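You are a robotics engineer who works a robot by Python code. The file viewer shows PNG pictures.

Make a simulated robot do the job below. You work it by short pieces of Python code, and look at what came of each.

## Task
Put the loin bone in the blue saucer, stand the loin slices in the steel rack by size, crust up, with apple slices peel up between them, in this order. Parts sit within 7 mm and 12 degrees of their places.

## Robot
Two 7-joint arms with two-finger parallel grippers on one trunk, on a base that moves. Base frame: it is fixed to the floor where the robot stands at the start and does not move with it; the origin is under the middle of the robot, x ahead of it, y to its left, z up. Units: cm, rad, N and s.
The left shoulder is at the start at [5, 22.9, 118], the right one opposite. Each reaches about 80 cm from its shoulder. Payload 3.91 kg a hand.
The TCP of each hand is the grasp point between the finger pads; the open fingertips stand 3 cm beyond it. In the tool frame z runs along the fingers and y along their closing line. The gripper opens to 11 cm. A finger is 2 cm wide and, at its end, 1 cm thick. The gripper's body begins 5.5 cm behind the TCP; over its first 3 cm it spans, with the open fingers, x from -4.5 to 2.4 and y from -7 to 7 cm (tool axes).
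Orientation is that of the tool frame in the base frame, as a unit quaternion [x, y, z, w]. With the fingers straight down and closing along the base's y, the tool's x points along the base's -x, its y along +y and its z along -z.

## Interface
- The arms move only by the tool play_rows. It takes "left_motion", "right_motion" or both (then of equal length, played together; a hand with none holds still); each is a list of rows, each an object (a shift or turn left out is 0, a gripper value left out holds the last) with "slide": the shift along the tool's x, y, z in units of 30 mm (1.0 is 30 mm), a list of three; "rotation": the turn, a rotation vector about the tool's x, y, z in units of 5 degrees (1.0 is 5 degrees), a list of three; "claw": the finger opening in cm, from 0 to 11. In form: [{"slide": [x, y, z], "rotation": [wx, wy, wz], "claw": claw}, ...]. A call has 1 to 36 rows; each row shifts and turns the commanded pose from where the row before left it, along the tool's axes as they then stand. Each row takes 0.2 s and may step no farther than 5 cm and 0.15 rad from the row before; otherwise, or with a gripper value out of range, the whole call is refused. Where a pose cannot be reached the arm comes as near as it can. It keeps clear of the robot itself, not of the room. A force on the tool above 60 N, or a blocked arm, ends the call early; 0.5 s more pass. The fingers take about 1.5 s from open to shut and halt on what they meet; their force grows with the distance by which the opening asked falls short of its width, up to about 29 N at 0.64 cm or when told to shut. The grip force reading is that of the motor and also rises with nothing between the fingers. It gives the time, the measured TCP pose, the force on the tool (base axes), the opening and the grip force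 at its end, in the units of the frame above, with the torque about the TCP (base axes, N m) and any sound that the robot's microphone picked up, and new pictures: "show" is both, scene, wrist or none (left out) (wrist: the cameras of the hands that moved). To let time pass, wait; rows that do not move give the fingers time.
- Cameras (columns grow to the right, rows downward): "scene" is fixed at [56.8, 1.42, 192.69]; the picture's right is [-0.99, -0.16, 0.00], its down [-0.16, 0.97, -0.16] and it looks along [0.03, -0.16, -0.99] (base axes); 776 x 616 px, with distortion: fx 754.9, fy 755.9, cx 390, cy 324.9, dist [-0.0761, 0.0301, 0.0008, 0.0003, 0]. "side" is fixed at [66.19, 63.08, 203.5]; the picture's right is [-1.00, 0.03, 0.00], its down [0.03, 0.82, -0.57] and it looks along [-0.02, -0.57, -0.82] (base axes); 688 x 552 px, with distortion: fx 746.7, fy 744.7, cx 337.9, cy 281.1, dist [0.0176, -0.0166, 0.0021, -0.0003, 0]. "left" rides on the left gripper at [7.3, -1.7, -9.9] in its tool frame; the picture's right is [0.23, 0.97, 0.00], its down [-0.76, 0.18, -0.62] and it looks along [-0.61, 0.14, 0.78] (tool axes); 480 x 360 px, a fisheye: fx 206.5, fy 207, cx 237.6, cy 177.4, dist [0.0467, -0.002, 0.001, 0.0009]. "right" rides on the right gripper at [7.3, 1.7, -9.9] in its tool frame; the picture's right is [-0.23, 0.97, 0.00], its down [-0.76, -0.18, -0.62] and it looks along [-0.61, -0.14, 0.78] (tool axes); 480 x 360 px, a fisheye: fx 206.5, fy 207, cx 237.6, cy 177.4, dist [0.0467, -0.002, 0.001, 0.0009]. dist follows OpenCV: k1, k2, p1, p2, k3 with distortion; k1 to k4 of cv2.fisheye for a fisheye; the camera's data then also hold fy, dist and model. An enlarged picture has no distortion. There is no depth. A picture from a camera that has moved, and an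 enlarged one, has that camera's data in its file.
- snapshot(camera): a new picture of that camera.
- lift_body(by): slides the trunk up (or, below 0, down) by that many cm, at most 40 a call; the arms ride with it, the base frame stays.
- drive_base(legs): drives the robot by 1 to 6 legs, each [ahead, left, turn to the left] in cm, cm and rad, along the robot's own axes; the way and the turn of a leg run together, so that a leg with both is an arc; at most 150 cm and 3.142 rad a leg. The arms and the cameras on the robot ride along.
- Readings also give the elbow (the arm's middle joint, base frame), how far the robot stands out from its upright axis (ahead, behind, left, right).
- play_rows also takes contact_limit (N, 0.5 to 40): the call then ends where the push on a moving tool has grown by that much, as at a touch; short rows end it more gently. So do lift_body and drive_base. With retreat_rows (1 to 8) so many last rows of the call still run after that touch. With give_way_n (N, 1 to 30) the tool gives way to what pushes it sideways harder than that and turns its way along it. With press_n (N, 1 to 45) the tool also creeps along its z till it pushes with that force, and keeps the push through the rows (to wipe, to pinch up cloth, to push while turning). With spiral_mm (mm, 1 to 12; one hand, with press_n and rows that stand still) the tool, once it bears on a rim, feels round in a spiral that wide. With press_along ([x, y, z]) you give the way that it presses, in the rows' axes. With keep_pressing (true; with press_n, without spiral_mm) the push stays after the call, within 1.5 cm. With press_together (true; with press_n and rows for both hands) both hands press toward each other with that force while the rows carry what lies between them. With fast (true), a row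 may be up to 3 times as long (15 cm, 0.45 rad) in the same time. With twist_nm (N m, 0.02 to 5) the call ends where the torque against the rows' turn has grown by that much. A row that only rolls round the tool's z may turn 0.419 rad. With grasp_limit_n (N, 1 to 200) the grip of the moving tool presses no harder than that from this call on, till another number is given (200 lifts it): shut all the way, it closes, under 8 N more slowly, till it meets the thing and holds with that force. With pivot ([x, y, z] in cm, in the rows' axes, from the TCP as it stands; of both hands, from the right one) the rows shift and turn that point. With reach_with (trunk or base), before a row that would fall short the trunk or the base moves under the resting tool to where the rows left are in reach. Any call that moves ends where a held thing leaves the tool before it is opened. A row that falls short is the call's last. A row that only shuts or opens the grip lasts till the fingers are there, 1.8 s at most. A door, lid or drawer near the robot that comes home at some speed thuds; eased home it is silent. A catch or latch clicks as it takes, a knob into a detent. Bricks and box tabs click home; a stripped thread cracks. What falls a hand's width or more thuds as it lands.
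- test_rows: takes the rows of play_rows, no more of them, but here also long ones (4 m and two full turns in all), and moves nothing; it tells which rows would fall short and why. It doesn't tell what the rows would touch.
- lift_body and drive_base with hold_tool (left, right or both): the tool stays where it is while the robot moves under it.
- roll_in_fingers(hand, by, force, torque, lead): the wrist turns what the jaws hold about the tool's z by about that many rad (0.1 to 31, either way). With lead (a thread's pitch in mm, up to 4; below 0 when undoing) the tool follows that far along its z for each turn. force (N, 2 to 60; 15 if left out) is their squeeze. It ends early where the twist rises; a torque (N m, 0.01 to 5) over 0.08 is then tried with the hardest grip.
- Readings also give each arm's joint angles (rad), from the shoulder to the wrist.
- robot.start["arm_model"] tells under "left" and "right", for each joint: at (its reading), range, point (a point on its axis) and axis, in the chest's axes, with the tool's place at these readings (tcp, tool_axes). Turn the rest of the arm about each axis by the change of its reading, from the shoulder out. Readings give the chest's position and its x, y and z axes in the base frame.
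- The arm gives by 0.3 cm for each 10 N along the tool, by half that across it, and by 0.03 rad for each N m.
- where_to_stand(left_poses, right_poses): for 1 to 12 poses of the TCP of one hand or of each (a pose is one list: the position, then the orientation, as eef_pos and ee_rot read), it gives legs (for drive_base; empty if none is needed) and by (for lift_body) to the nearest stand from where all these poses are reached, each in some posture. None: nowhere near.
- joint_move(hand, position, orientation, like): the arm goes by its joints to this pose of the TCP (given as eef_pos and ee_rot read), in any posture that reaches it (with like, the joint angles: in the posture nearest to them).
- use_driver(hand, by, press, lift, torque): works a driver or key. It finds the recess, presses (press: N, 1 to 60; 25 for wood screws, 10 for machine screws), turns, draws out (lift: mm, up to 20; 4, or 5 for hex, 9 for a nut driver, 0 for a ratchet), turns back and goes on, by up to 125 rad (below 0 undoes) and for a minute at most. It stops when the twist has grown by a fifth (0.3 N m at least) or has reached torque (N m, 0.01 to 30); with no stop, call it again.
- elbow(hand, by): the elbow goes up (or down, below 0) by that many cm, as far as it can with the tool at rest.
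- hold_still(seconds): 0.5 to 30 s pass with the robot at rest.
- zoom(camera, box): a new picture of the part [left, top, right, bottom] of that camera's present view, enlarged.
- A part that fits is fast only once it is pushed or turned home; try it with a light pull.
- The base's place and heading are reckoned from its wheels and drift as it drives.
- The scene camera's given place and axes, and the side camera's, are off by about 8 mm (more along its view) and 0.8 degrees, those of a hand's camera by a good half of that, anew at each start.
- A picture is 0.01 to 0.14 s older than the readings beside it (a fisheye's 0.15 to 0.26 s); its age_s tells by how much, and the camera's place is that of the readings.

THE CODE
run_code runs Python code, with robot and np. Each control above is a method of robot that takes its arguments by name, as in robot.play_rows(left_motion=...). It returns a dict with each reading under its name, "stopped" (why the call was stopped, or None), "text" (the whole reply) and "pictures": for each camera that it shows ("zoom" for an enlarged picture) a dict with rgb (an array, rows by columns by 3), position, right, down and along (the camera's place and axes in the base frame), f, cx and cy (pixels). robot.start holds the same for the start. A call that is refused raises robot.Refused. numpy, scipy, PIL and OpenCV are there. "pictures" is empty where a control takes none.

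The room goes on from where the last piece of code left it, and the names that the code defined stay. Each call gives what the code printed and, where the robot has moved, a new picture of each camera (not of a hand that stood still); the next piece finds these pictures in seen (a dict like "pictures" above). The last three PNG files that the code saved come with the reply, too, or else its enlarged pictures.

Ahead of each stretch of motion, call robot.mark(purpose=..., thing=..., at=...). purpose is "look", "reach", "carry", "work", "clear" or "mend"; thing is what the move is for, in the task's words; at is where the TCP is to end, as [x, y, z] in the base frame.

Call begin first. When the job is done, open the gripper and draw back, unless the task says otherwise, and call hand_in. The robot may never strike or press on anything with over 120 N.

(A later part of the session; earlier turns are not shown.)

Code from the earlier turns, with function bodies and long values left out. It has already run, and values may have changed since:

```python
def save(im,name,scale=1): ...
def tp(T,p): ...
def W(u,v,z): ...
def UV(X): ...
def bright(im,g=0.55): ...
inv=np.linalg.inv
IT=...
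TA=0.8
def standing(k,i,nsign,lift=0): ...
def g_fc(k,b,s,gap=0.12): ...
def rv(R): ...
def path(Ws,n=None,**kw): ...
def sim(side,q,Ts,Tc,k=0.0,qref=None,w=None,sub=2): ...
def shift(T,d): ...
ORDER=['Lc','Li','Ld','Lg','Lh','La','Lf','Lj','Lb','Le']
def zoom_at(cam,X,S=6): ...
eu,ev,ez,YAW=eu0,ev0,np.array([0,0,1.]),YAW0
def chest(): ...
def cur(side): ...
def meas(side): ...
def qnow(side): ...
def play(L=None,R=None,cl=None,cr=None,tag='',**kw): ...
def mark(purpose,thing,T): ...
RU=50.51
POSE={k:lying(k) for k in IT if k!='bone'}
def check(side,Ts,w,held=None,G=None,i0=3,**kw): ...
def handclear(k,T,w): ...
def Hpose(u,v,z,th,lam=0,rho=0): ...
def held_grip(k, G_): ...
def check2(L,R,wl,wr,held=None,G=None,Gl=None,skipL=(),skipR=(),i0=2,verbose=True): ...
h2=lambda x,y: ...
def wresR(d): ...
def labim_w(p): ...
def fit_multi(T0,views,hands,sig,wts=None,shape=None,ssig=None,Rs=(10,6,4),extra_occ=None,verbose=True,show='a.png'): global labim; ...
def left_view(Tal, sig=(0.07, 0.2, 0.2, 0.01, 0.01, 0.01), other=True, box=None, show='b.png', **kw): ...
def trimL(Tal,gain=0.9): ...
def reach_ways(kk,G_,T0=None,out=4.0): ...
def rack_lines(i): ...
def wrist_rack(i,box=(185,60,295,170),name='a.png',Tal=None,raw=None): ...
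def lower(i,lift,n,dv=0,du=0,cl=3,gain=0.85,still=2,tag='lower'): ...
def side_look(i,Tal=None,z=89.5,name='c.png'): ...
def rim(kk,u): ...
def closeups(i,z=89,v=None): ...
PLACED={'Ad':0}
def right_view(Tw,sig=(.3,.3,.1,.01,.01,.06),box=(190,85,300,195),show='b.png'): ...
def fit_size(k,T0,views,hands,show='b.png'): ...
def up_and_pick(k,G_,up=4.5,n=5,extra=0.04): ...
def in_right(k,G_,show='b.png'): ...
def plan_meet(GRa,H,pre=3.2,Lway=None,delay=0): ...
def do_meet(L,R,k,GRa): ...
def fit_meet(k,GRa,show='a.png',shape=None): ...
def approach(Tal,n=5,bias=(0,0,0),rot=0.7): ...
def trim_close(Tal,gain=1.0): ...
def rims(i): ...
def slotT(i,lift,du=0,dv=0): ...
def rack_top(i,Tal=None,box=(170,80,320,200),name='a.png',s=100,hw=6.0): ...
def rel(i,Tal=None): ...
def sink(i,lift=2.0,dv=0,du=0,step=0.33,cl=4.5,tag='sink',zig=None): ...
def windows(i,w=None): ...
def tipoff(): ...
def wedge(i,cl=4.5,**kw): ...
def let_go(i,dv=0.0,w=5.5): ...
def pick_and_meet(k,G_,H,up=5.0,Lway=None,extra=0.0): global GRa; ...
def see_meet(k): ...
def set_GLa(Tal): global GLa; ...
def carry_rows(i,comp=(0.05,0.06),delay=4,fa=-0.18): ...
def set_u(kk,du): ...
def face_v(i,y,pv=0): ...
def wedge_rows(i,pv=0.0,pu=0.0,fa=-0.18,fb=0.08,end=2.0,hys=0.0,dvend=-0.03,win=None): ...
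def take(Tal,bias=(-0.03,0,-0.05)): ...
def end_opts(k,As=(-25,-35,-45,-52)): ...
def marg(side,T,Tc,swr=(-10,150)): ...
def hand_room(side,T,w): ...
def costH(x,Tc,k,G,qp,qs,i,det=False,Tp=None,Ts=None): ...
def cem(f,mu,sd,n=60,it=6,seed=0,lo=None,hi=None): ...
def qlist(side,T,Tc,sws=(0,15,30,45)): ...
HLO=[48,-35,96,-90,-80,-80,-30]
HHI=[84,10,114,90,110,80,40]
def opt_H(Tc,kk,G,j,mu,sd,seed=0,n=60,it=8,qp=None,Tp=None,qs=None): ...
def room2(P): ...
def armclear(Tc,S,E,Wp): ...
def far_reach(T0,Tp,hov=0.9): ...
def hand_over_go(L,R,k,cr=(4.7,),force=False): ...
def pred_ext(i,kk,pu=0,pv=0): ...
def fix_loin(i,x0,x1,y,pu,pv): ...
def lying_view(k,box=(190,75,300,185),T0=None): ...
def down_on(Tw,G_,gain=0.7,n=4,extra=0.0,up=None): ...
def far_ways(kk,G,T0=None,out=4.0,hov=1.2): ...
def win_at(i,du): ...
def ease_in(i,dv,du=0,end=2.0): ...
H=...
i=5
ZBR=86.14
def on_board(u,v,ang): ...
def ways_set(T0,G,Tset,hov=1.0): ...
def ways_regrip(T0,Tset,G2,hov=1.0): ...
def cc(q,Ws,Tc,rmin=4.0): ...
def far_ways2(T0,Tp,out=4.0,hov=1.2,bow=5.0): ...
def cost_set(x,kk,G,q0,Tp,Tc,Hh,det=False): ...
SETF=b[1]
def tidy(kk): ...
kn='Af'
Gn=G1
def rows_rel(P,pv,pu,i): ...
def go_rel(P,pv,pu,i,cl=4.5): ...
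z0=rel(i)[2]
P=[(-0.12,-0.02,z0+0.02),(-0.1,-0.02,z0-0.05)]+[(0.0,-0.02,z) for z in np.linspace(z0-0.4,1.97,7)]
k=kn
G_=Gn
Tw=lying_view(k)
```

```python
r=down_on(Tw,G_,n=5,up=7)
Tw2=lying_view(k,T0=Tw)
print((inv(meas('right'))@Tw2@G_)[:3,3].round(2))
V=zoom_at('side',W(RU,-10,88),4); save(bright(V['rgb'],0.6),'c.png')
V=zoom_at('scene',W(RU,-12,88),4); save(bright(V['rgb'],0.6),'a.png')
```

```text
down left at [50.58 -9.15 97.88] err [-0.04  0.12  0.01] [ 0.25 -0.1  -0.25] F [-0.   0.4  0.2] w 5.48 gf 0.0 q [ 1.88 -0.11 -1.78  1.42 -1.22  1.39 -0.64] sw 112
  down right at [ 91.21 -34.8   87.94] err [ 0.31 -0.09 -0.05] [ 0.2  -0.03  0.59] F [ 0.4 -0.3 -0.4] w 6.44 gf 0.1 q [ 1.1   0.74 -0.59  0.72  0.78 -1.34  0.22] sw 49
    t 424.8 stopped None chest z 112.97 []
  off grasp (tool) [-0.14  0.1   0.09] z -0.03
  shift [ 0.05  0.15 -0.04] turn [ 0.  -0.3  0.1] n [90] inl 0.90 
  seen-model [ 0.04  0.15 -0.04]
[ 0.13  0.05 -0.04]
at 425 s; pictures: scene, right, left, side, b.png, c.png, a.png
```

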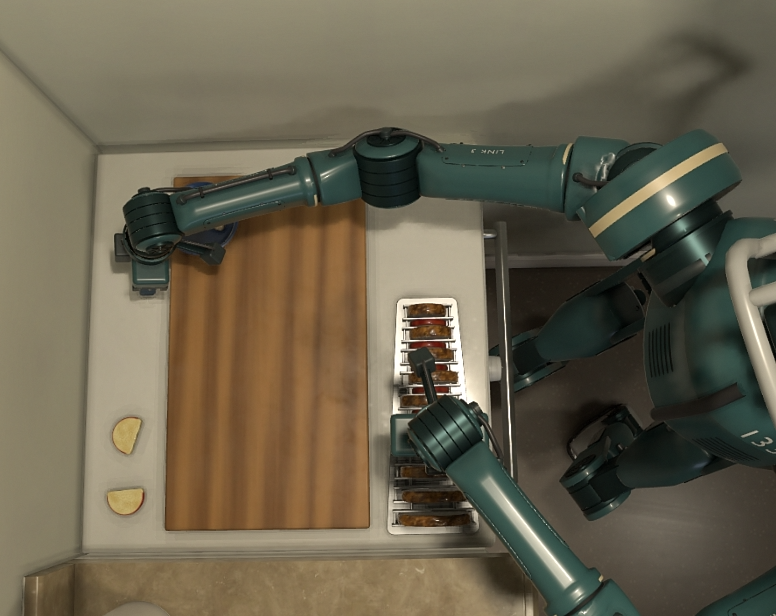

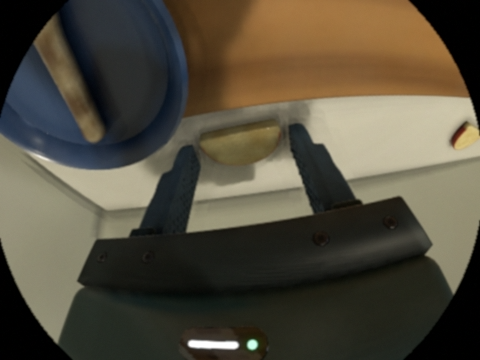

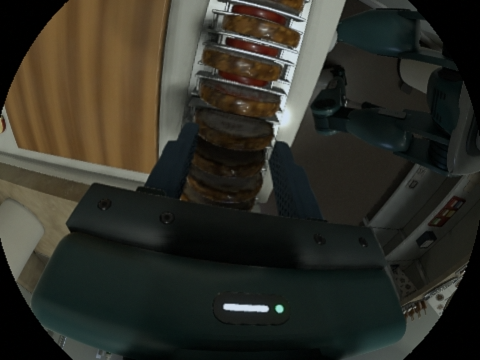

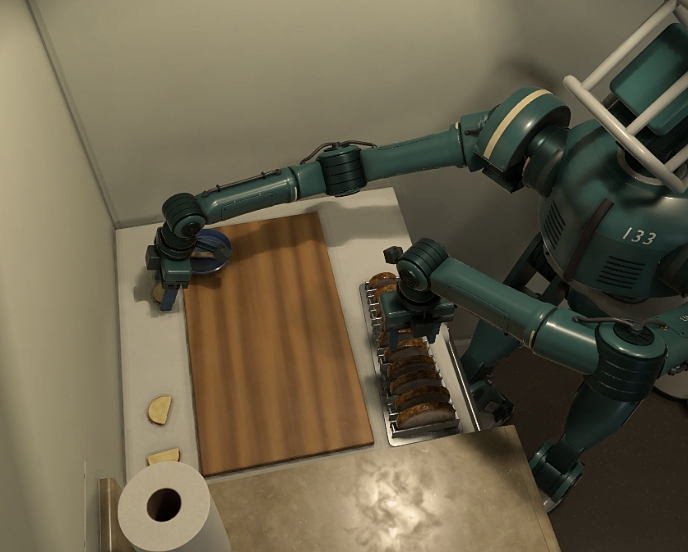

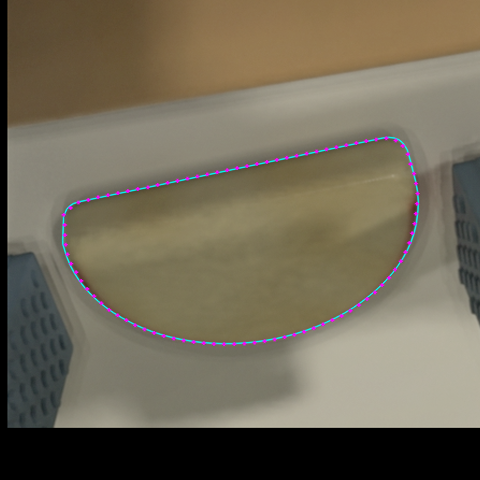

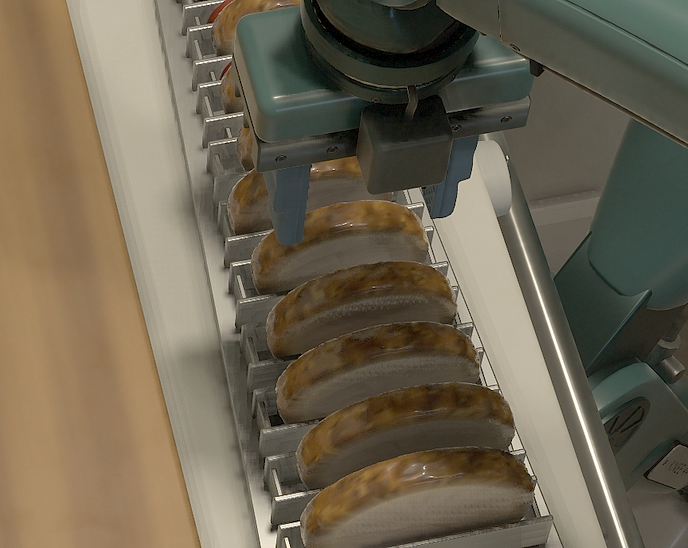

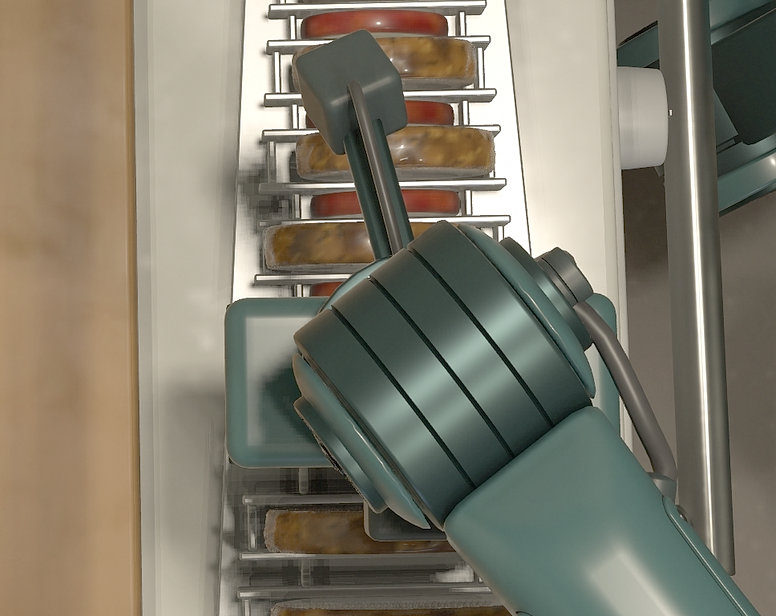

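```python
T=cur('right'); r=play(R=[T]*3,cr=[0],grasp_limit_n=7,tag='close')
Tw3=lying_view(k,T0=Tw2)
G=inv(Tw3)@meas('right'); print(G.round(3)); print(G_.round(3))
Tset=on_board(*SETF[:3]); G2=g_fc('Af',SETF[3],1,0.13)
print(cost_set(SETF,k,G_,qnow('right'),cur('right'),chest(),H,True))
```

```text
close right at [ 91.08 -34.84  88.  ] err [ 0.17 -0.12  0.  ] [ 0.15 -0.03  0.58] F [-0.  -0.1  0.3] w 5.09 gf 6.3 q [ 1.1   0.74 -0.59  0.72  0.78 -1.35  0.22] sw 49
    t 426.5 stopped None chest z 112.97 []
  shift [ 0.06 -0.06 -0.06] turn [ 0.  -0.2  0. ] n [75] inl 0.77 
  seen-model [ 0.07 -0.06 -0.06]
[[-0.942 -0.009  0.334 -0.365]
 [-0.008  1.     0.005 -0.01 ]
 [-0.334  0.002 -0.942  3.011]
 [ 0.     0.     0.     1.   ]]
[[-0.94   0.     0.342 -0.312]
 [ 0.     1.     0.     0.   ]
 [-0.342  0.    -0.94   2.891]
 [ 0.     0.     0.     1.   ]]
[ 83.9 -12.4  72.1  17.3] set 2.4 0.5 3.9 10 [ 1.18  0.48 -0.68  0.78  1.04 -1.47 -0.66] | regrip 1.9 0.4 6.5 11 [ 1.22  0.3  -0.73  0.73  0.53 -1.59  1.02] | to H 4.5 0.1 4.4 11 [ 1.11  0.34 -0.22  0.96  1.45 -1.91  0.21] hc 1.7
8.746428327295419
at 426 s; pictures: scene, right, side, b.png
```

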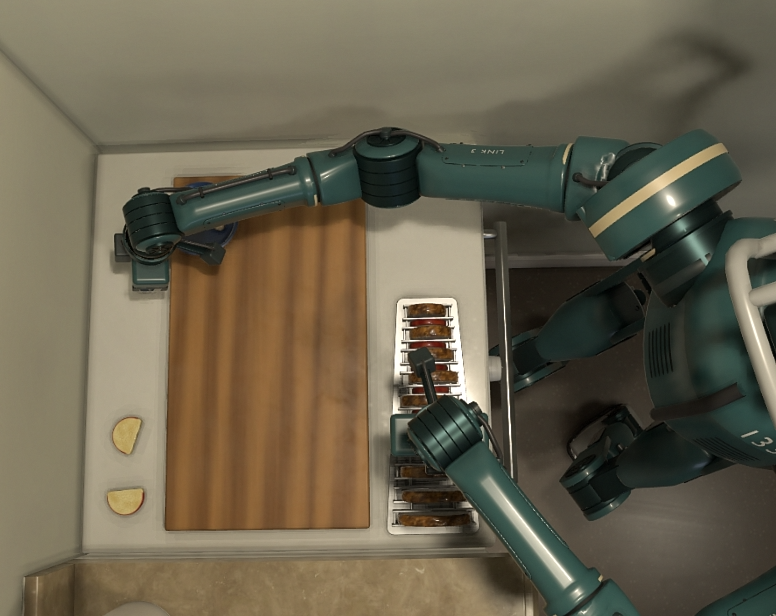

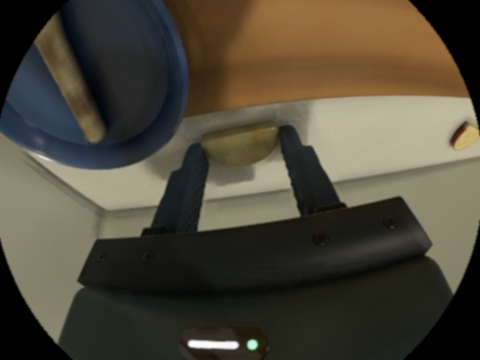

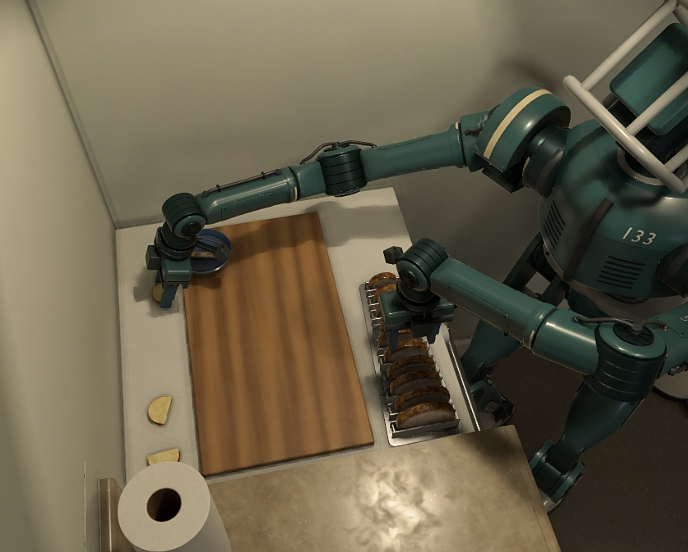

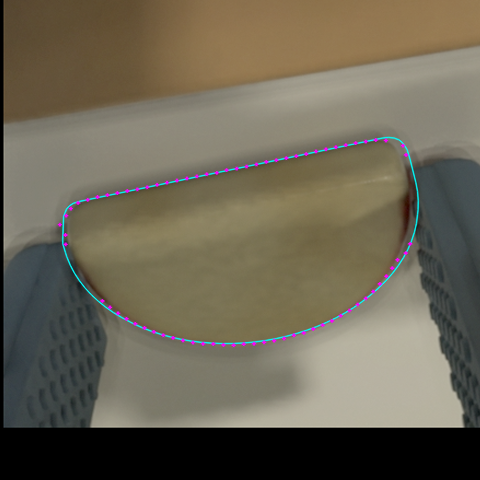

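```python
G=G_.copy(); G[:3,3]=[-0.35,0,2.96]
Ws=ways_set(cur('right'),G,Tset,hov=0.6)
R=path(Ws)
ok=check('right',R,5.1,held=k,G=G,skip=(k,))
print([UV((T@inv(G))[:3,3]).round(1).tolist() for T in R])
print(UV(Tset[:3,3]))
```

```text
n 15 step [2.4  0.13] err 0.0 lim j6 0.49 room 3.8 dq 0.10 sw 46 [ 1.18  0.49 -0.68  0.78  1.04 -1.49 -0.65]
   [('held/board', 0.71, 14), ('board', 0.91, 14), ('held/room', 2.04, 14), ('room', 2.24, 14)] every row is in reach
[[91.3, -34.7, 85.2], [91.2, -34.5, 86.1], [90.9, -33.7, 87.4], [90.4, -32.0, 88.4], [89.7, -30.0, 88.9], [89.0, -27.8, 89.2], [88.2, -25.4, 89.2], [87.5, -23.1, 89.2], [86.7, -20.8, 89.3], [85.9, -18.5, 89.3], [85.2, -16.4, 89.1], [84.6, -14.6, 88.5], [84.1, -13.2, 87.7], [83.9, -12.5, 87.2], [83.9, -12.4, 87.1]]
[ 83.877 -12.413  86.54 ]
at 426 s; pictures: scene, side
```

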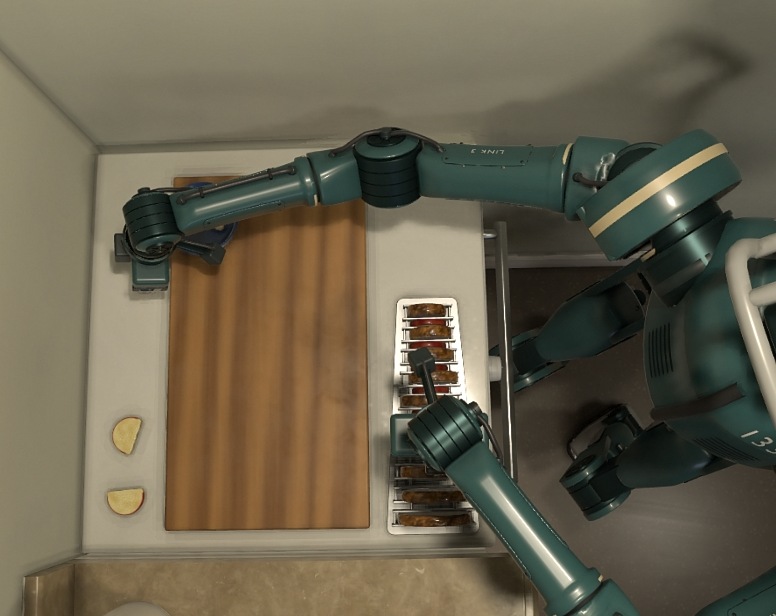

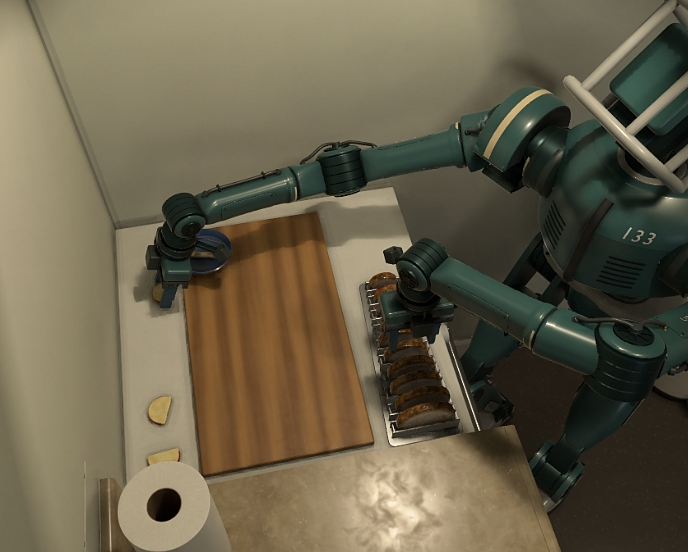

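```python
mark('carry','apple slice',Tset@G)
r=play(R=R+[R[-1]]*2,tag='to board')
Tw4=lying_view(k,T0=meas('right')@inv(G))
print(UV(Tw4[:3,3]),np.degrees(rv(Tset[:3,:3].T@Tw4[:3,:3])))
```

```text
to board right at [ 83.75 -12.96  90.16] err [-0.02 -0.22  0.06] [0.3  0.14 0.24] F [-0.8  0.4 -0.2] w 5.09 gf 6.2 q [ 1.18  0.48 -0.64  0.77  1.01 -1.5  -0.68] sw 44
    t 429.9 stopped None chest z 112.97 []
  shift [-0.03 -0.11 -0.02] turn [ 0.1 -0.2 -0.5] n [80] inl 0.70 
  seen-model [ 0.1  -0.06 -0.03]
[ 83.948 -12.674  87.18 ] [ 0.333 -0.393 -0.283]
at 430 s; pictures: scene, right, side, b.png
```

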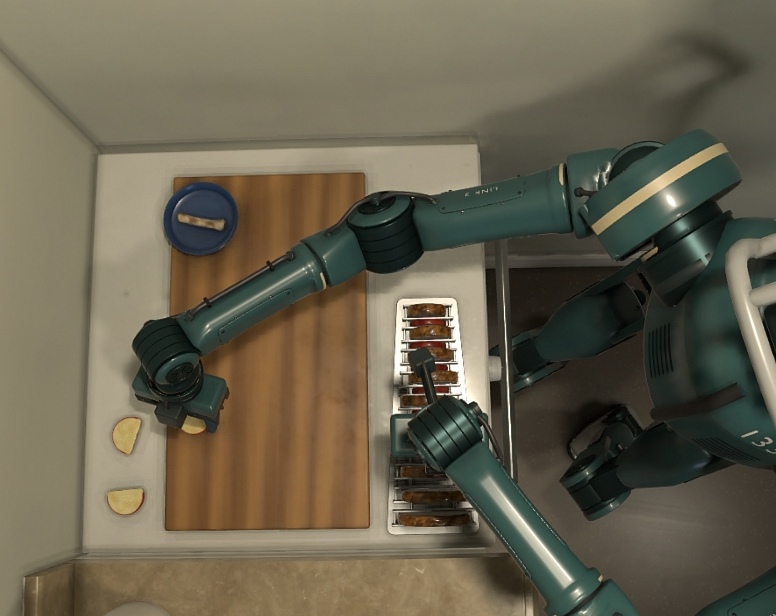

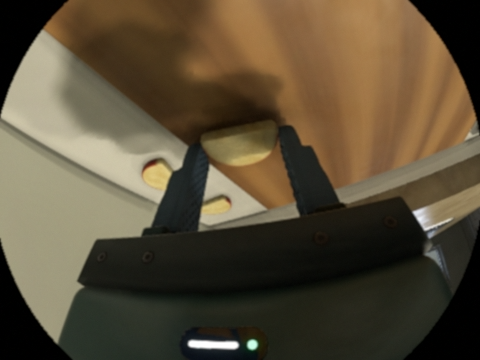

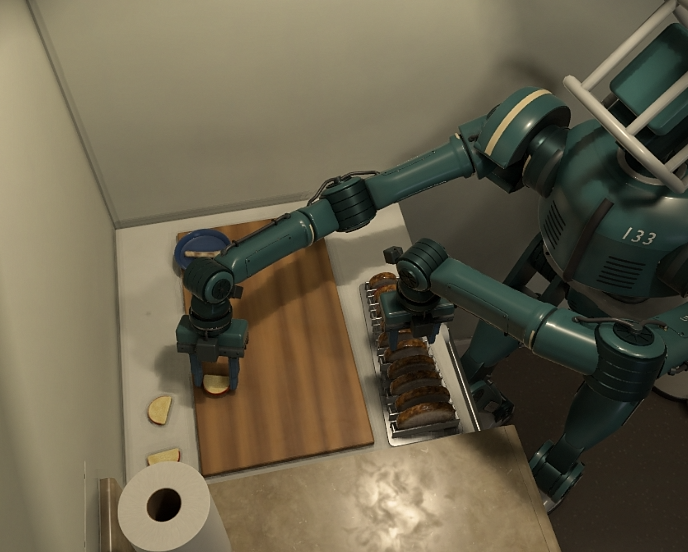

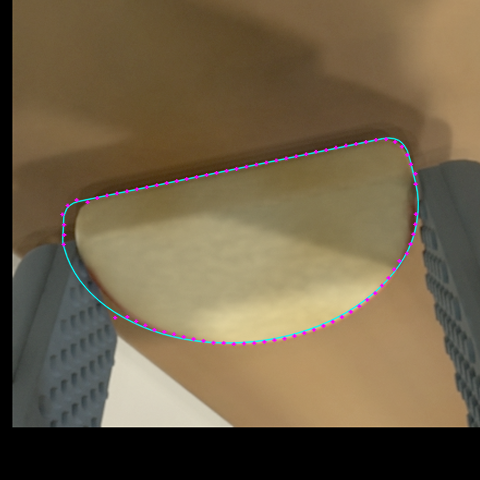

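```python
T0=cur('right'); dz=Tw4[2,3]-Tset[2,3]
Ts=[shift(T0,-ez*dz*f) for f in (0.4,0.75,1.0)]
r=play(R=Ts+[Ts[-1]]*2,tag='set',contact_limit=2.5)
Tw5=lying_view(k,T0=meas('right')@inv(G)); print(UV(Tw5[:3,3]))
if Tw5[2,3]-Tset[2,3]<0.2:
    mark('clear','apple slice',shift(cur('right'),ez*2)); r=play(R=[cur('right')]*3,cr=[6.2],tag='open')
    Tw6=lying_view(k,T0=Tw5); print(UV(Tw6[:3,3]),np.degrees(rv(Tset[:3,:3].T@Tw6[:3,:3])))
```

```text
set right at [ 83.78 -12.97  89.64] err [ 0.01 -0.22  0.18] [0.28 0.17 0.21] F [ 0.1 -0.3  0.5] w 5.09 gf 6.0 q [ 1.17  0.47 -0.64  0.76  1.01 -1.49 -0.68] sw 44
    t 431.1 stopped None chest z 112.97 []
  shift [-0.04 -0.11 -0.01] turn [ 0.1 -0.1 -0.6] n [80] inl 0.75 
  seen-model [ 0.09 -0.07 -0.01]
[ 83.973 -12.692  86.673]
  open right at [ 83.78 -12.97  89.64] err [ 0.01 -0.22  0.18] [0.28 0.17 0.21] F [ 0.3  0.5 -0.9] w 6.17 gf 0.0 q [ 1.17  0.47 -0.64  0.76  1.01 -1.49 -0.68] sw 44
    t 432.1 stopped None chest z 112.97 []
  shift [-0.04  0.11 -0.24] turn [-0.  -0.2  0.2] n [90] inl 0.86 
  seen-model [-0.12 -0.   -0.24]
[ 83.857 -12.692  86.435] [ 0.304 -0.535 -0.199]
at 432 s; pictures: scene, right, side, b.png
```

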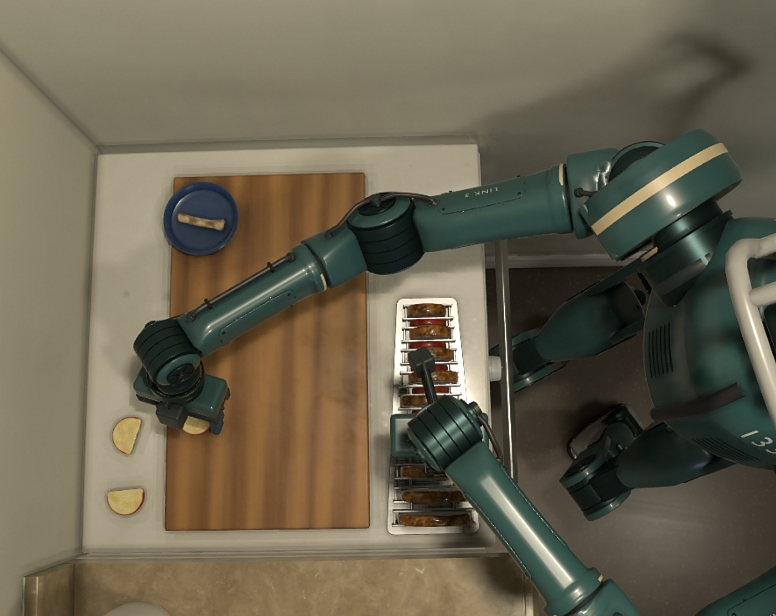

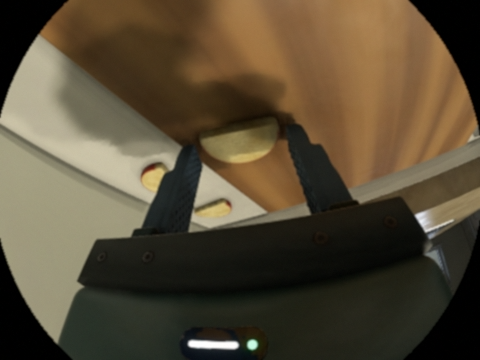

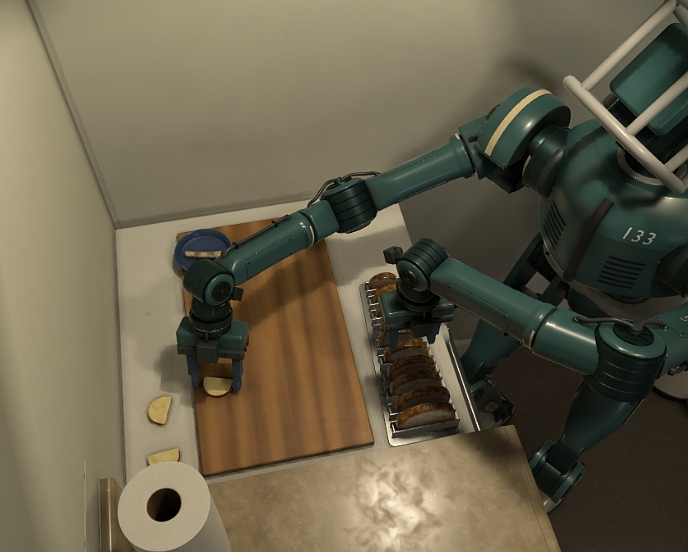

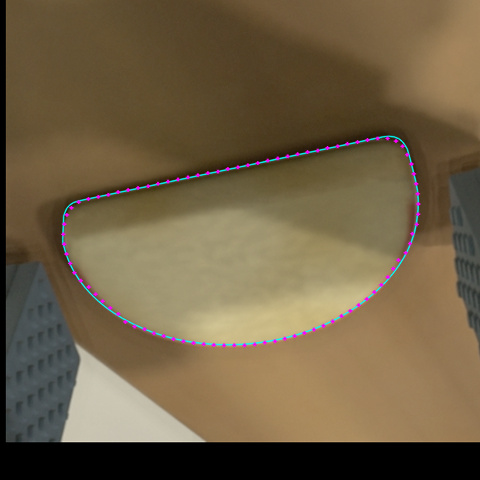

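```python
print(HLO,HHI)
POSE[k]=on_board(83.87,-12.69,SETF[2]-0.2); Tset=POSE[k]
i=6; Tc=chest()
qs=sim('left',qnow('left'),path([cur('left'),slotT(i,9),slotT(i,1.9)]),Tc)[-1][0]
for b_ in (17,24,31):
    G2=g_fc(k,b_,1,0.13); R=path(ways_regrip(cur('right'),Tset,G2,0)); o=sim('right',qnow('right'),R,Tc); qp=o[-1][0]
    print(b_,len(R),qp.round(2),'room',min(a[3] for a in o),'hc',handclear(k,Tset@G2,4.7))
    b=opt_H(Tc,k,held_grip(k,G2),i,[70,-3,101,55,40,-5,33],[3,3,2,12,12,12,1],it=6,n=45,qp=qp,Tp=Tset@G2,qs=qs); print(b[0])
```

```text
[48, -35, 99.5, -90, -80, -80, -30] [84, 1.0, 114, 90, 110, 80, 40]
17 17 [ 1.21  0.3  -0.68  0.73  0.49 -1.6   1.  ] room 6.130224963753136 hc 0.23999999999999488
Af sw 33
  H [ 71.4   1.  101.9  42.6  41.7  11. ] tot 5.72 hg 1.1 hr 10.0 ag 3.7 | R c 1.3 m 0.21 room 5.1 n 11 [ 1.19  0.32 -0.22  0.98  1.34 -1.79  0.12] 19 | L c 0.8 m 0.35/0.52 room 12.5 n 9 [ 1.72  0.06 -1.66  1.   -1.27  0.84 -0.4 ] 98
5.798687556671795
24 17 [ 1.14  0.32 -0.69  0.88  0.39 -1.6   1.07] room 4.266869571035253 hc 0.2400000000000091
Af sw 33
  H [ 71.7   1.  102.9  42.8  45.1   8.2] tot 5.88 hg 0.9 hr 11.1 ag 3.7 | R c 1.4 m 0.28 room 4.3 n 11 [ 1.13  0.35 -0.22  1.17  1.29 -1.73  0.25] 20 | L c 0.9 m 0.35/0.53 room 12.5 n 9 [ 1.7   0.06 -1.61  0.95 -1.2   0.86 -0.49] 95
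5.999731459340743
31 17 [ 1.07  0.33 -0.7   1.    0.28 -1.59  1.13] room 2.7077641772264656 hc 0.2400000000000091
Af sw 32
  H [ 67.9  -5.1 100.2  45.   45.1   0.5] tot 6.61 hg 0.9 hr 10.5 ag 3.6 | R c 2.4 m 0.31 room 2.8 n 10 [ 0.83  0.5  -0.11  1.63  1.34 -1.7   0.5 ] 24 | L c 0.8 m 0.35/0.54 room 12.5 n 9 [ 1.68  0.08 -1.64  1.16 -1.22  0.8  -0.34] 96
6.619584861391739
at 432 s; pictures: none, as the robot has not moved
```

```python
G_=g_fc(k,20,1,0.13)
R=path(ways_regrip(cur('right'),Tset,G_,1.0))
n=len(R); ws=[6.2]*7+[4.7]*(n-7)
ok=check('right',R,ws,i0=0)
print([UV(tp(T,[0,0,3])[0]).round(1).tolist() for T in R])
```

```text
n 17 step [0.95 0.13] err 0.0 lim j6 0.37 room 5.6 dq 0.15 sw 42 [ 1.19  0.31 -0.68  0.81  0.45 -1.62  1.03]
   [('Af', 0.4, 0), ('board', 0.45, 0), ('room', 1.78, 0), ('Ah', 3.94, 0)] every row is in reach
[[84.1, -11.8, 86.8], [84.1, -11.8, 87.6], [84.1, -11.8, 88.5], [84.2, -11.8, 89.1], [84.3, -11.8, 89.3], [84.3, -11.8, 89.3], [84.4, -11.8, 89.4], [84.4, -11.9, 89.4], [84.5, -11.9, 89.4], [84.6, -11.9, 89.3], [84.7, -11.9, 89.2], [84.7, -11.9, 89.2], [84.8, -12.0, 89.0], [84.8, -12.0, 88.7], [84.8, -12.0, 88.1], [84.8, -12.0, 87.7], [84.8, -12.0, 87.6]]
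at 432 s; pictures: scene, side
```

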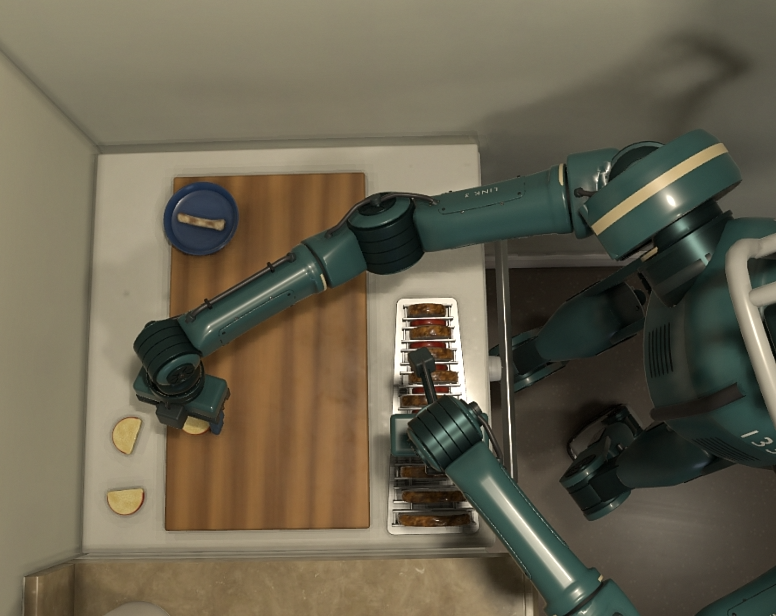

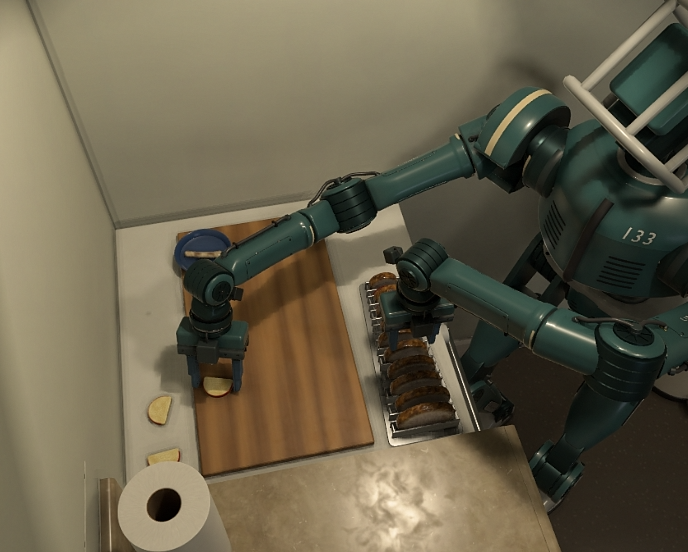

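```python
mark('reach','apple slice',Tset@G_)
r=play(R=R+[R[-1]]*2,cr=[None]*6+[4.7],tag='regrip')
Tw=lying_view(k); print(UV(Tw[:3,3]))
```

```text
regrip right at [ 83.91 -11.94  90.6 ] err [ 0.05 -0.25  0.16] [ 0.25 -0.07  0.31] F [ 0.4  0.  -0.5] w 4.67 gf 0.1 q [ 1.19  0.32 -0.68  0.82  0.47 -1.62  1.02] sw 43
    t 436.0 stopped None chest z 113.03 []
  shift [0.04 0.02 0.11] turn [ 0.1  0.  -0.6] n [90] inl 1.00 
  seen-model [-0.    0.05  0.11]
[ 83.869 -12.643  86.655]
at 436 s; pictures: scene, right, side, b.png
```

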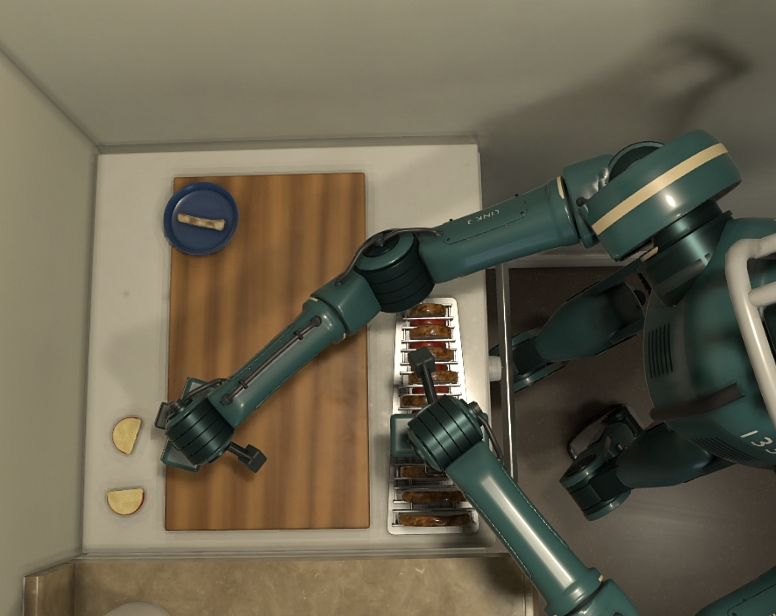

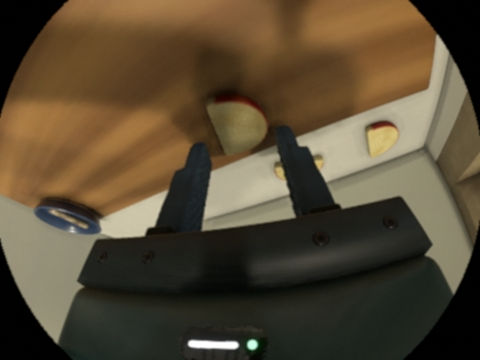

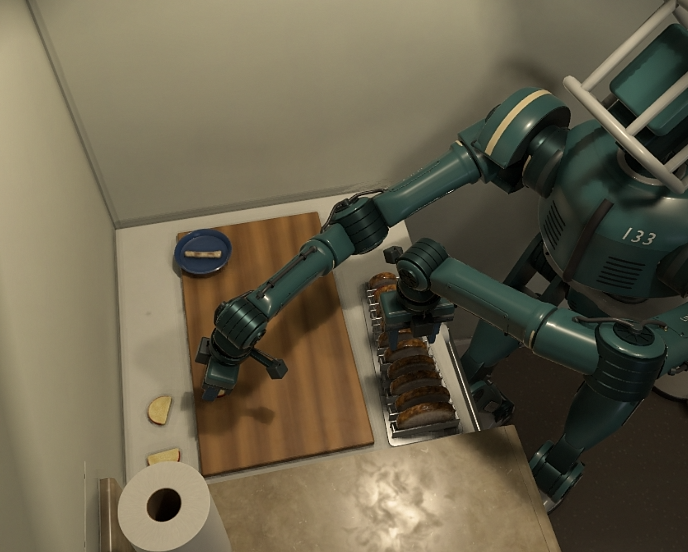

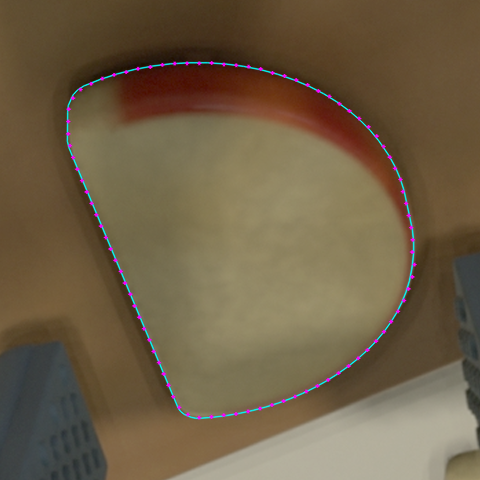

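```python
r=down_on(Tw,G_,n=4,extra=-0.07)
Tw2=lying_view(k,T0=Tw); d=(inv(meas('right'))@Tw2@G_)[:3,3]; print(d.round(2),UV(Tw2[:3,3]))
if not r['stopped'] and np.abs(d).max()<0.22:
    T=cur('right'); r=play(R=[T]*3,cr=[0],grasp_limit_n=7,tag='close')
```

```text
down right at [ 83.81 -11.77  89.5 ] err [-0.04 -0.31  0.14] [ 0.23 -0.18  0.44] F [ 0.4  0.5 -0.3] w 4.67 gf 0.1 q [ 1.18  0.31 -0.69  0.8   0.46 -1.6   1.04] sw 43
    t 437.4 stopped None chest z 113.03 []
  off grasp (tool) [ 0.04 -0.15  0.03] z -0.05
  shift [-0.07  0.01 -0.07] turn [ 0.1  0.  -0. ] n [90] inl 0.98 
  seen-model [-0.03 -0.07 -0.07]
[-0.01  0.08  0.03] [ 83.836 -12.709  86.58 ]
  close right at [ 83.82 -11.76  89.57] err [-0.03 -0.3   0.21] [ 0.22 -0.2   0.48] F [ 1.2 -0.7  0. ] w 3.36 gf 7.2 q [ 1.18  0.31 -0.69  0.8   0.46 -1.6   1.03] sw 43
    t 439.6 stopped None chest z 113.03 []
at 440 s; pictures: scene, right, side, b.png
```

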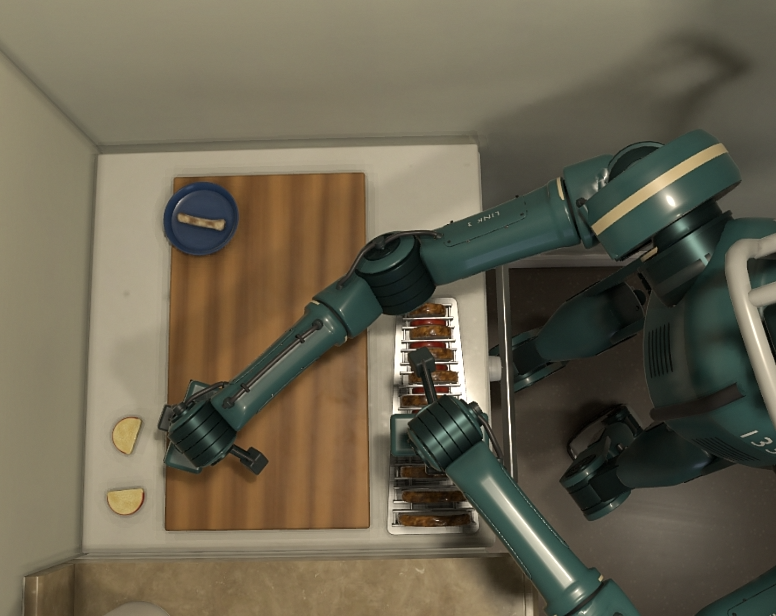

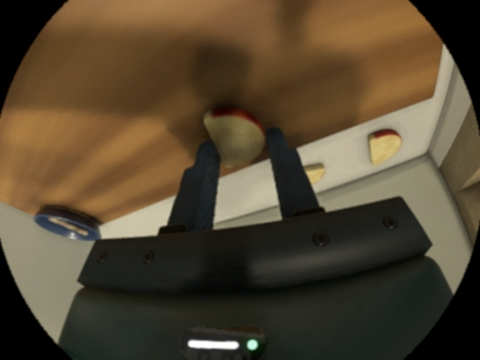

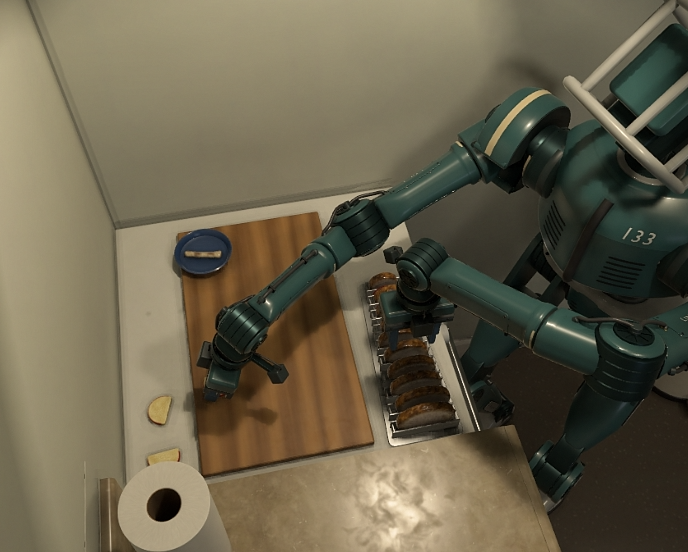

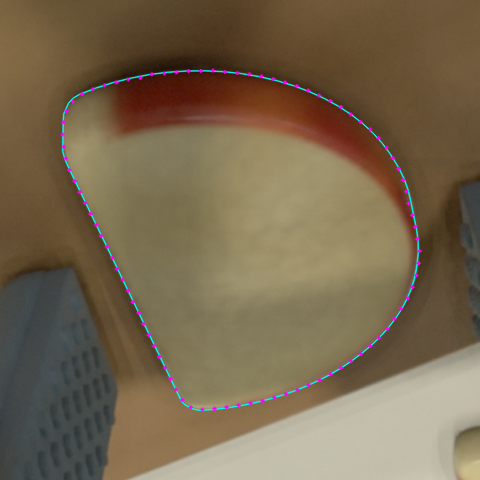

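```python
GRa=held_grip(k,G_); Tc=chest()
b=opt_H(Tc,k,GRa,i,[70,-1,101.5,45,42,5,33],[3,2,2,10,10,10,1],it=7,n=50,qp=qnow('right'),Tp=cur('right'),qs=qs)
H=Hpose(*b[1][:6]); L,R=plan_meet(GRa,H); ok=check2(L,R,6.4,3.45,held=k,G=GRa); print(ok)
```

```text
Af sw 32
  H [ 71.5   0.9 103.   39.8  45.3   9.4] tot 5.55 hg 1.0 hr 11.3 ag 3.7 | R c 1.0 m 0.25 room 5.0 n 11 [ 1.16  0.35 -0.23  1.14  1.29 -1.76  0.26] 20 | L c 0.9 m 0.35/0.53 room 12.5 n 9 [ 1.69  0.07 -1.59  0.95 -1.19  0.86 -0.54] 94
   left n 20 step [2.27 0.1 ] err 0.0 lim j2 0.29 room 19.5 dq 0.05 sw 94 [ 1.73  0.15 -1.59  1.06 -1.19  0.88 -0.5 ] [('Lg', 4.13, 2), ('Ld', 4.32, 2), ('Lh', 4.59, 2)]
   right n 15 step [2.61 0.13] err 0.0 lim j6 0.28 room 4.4 dq 0.10 sw 21 [ 1.12  0.3  -0.26  1.13  1.26 -1.69  0.25] [('held/board', 3.16, 2), ('board', 3.3, 2), ('held/room', 4.49, 2)]
   hands [4.9 3.2 1.9 1.5 1.5 1.5 1.5 1.5] min 1.5 arms 6.0 every row is in reach
True
at 440 s; pictures: scene, side
```

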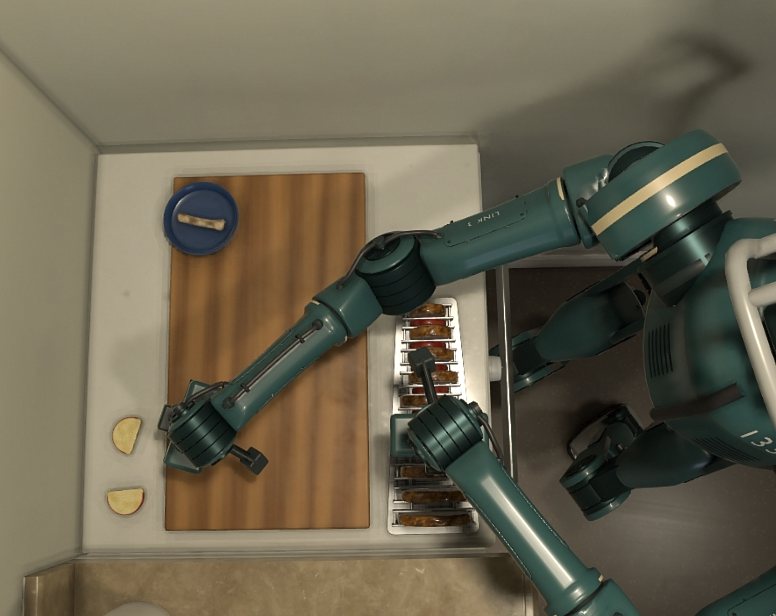

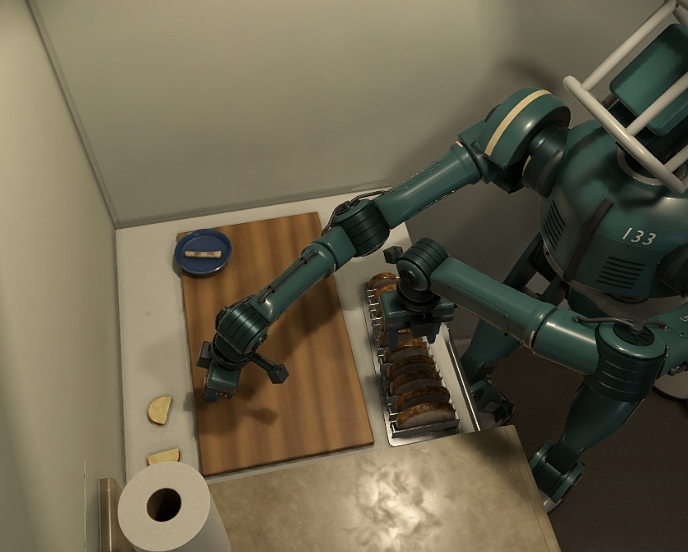

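```python
r=do_meet(L,R,k,GRa)
if not r['stopped']: Tal=see_meet(k)
V=zoom_at('scene',W(RU,-10,88),4); save(bright(V['rgb'],0.6),'c.png')
```

```text
meet left at [ 68.2    3.61 107.46] err [0.18 0.06 0.16] [ 0.28  0.15 -0.07] F [ 0.1 -0.1 -0.2] w 6.35 gf 0.1 q [ 1.73  0.14 -1.58  1.03 -1.19  0.9  -0.52] sw 94
  meet right at [ 72.15  -0.85 105.85] err [ 0.07 -0.35  0.12] [0.21 0.15 0.42] F [0.6 0.7 0.2] w 3.36 gf 7.0 q [ 1.13  0.31 -0.27  1.12  1.28 -1.69  0.24] sw 22
    t 443.7 stopped None chest z 113.01 []
  shift [-0.01 -0.13 -0.17] turn [-1.9  0.   0.1] n [74] inl 0.97 
  shift [0.11 0.11 0.15] turn [ 1.2 -0.6  0.2] n [48] inl 0.96 
[-0.    0.26  6.27] [0.14 0.38 6.16] [ 0.7 -0.6  0.3] left err (tool) [ 0.16 -0.18 -0.03]
at 444 s; pictures: scene, right, left, side, b.png, a.png, c.png
```

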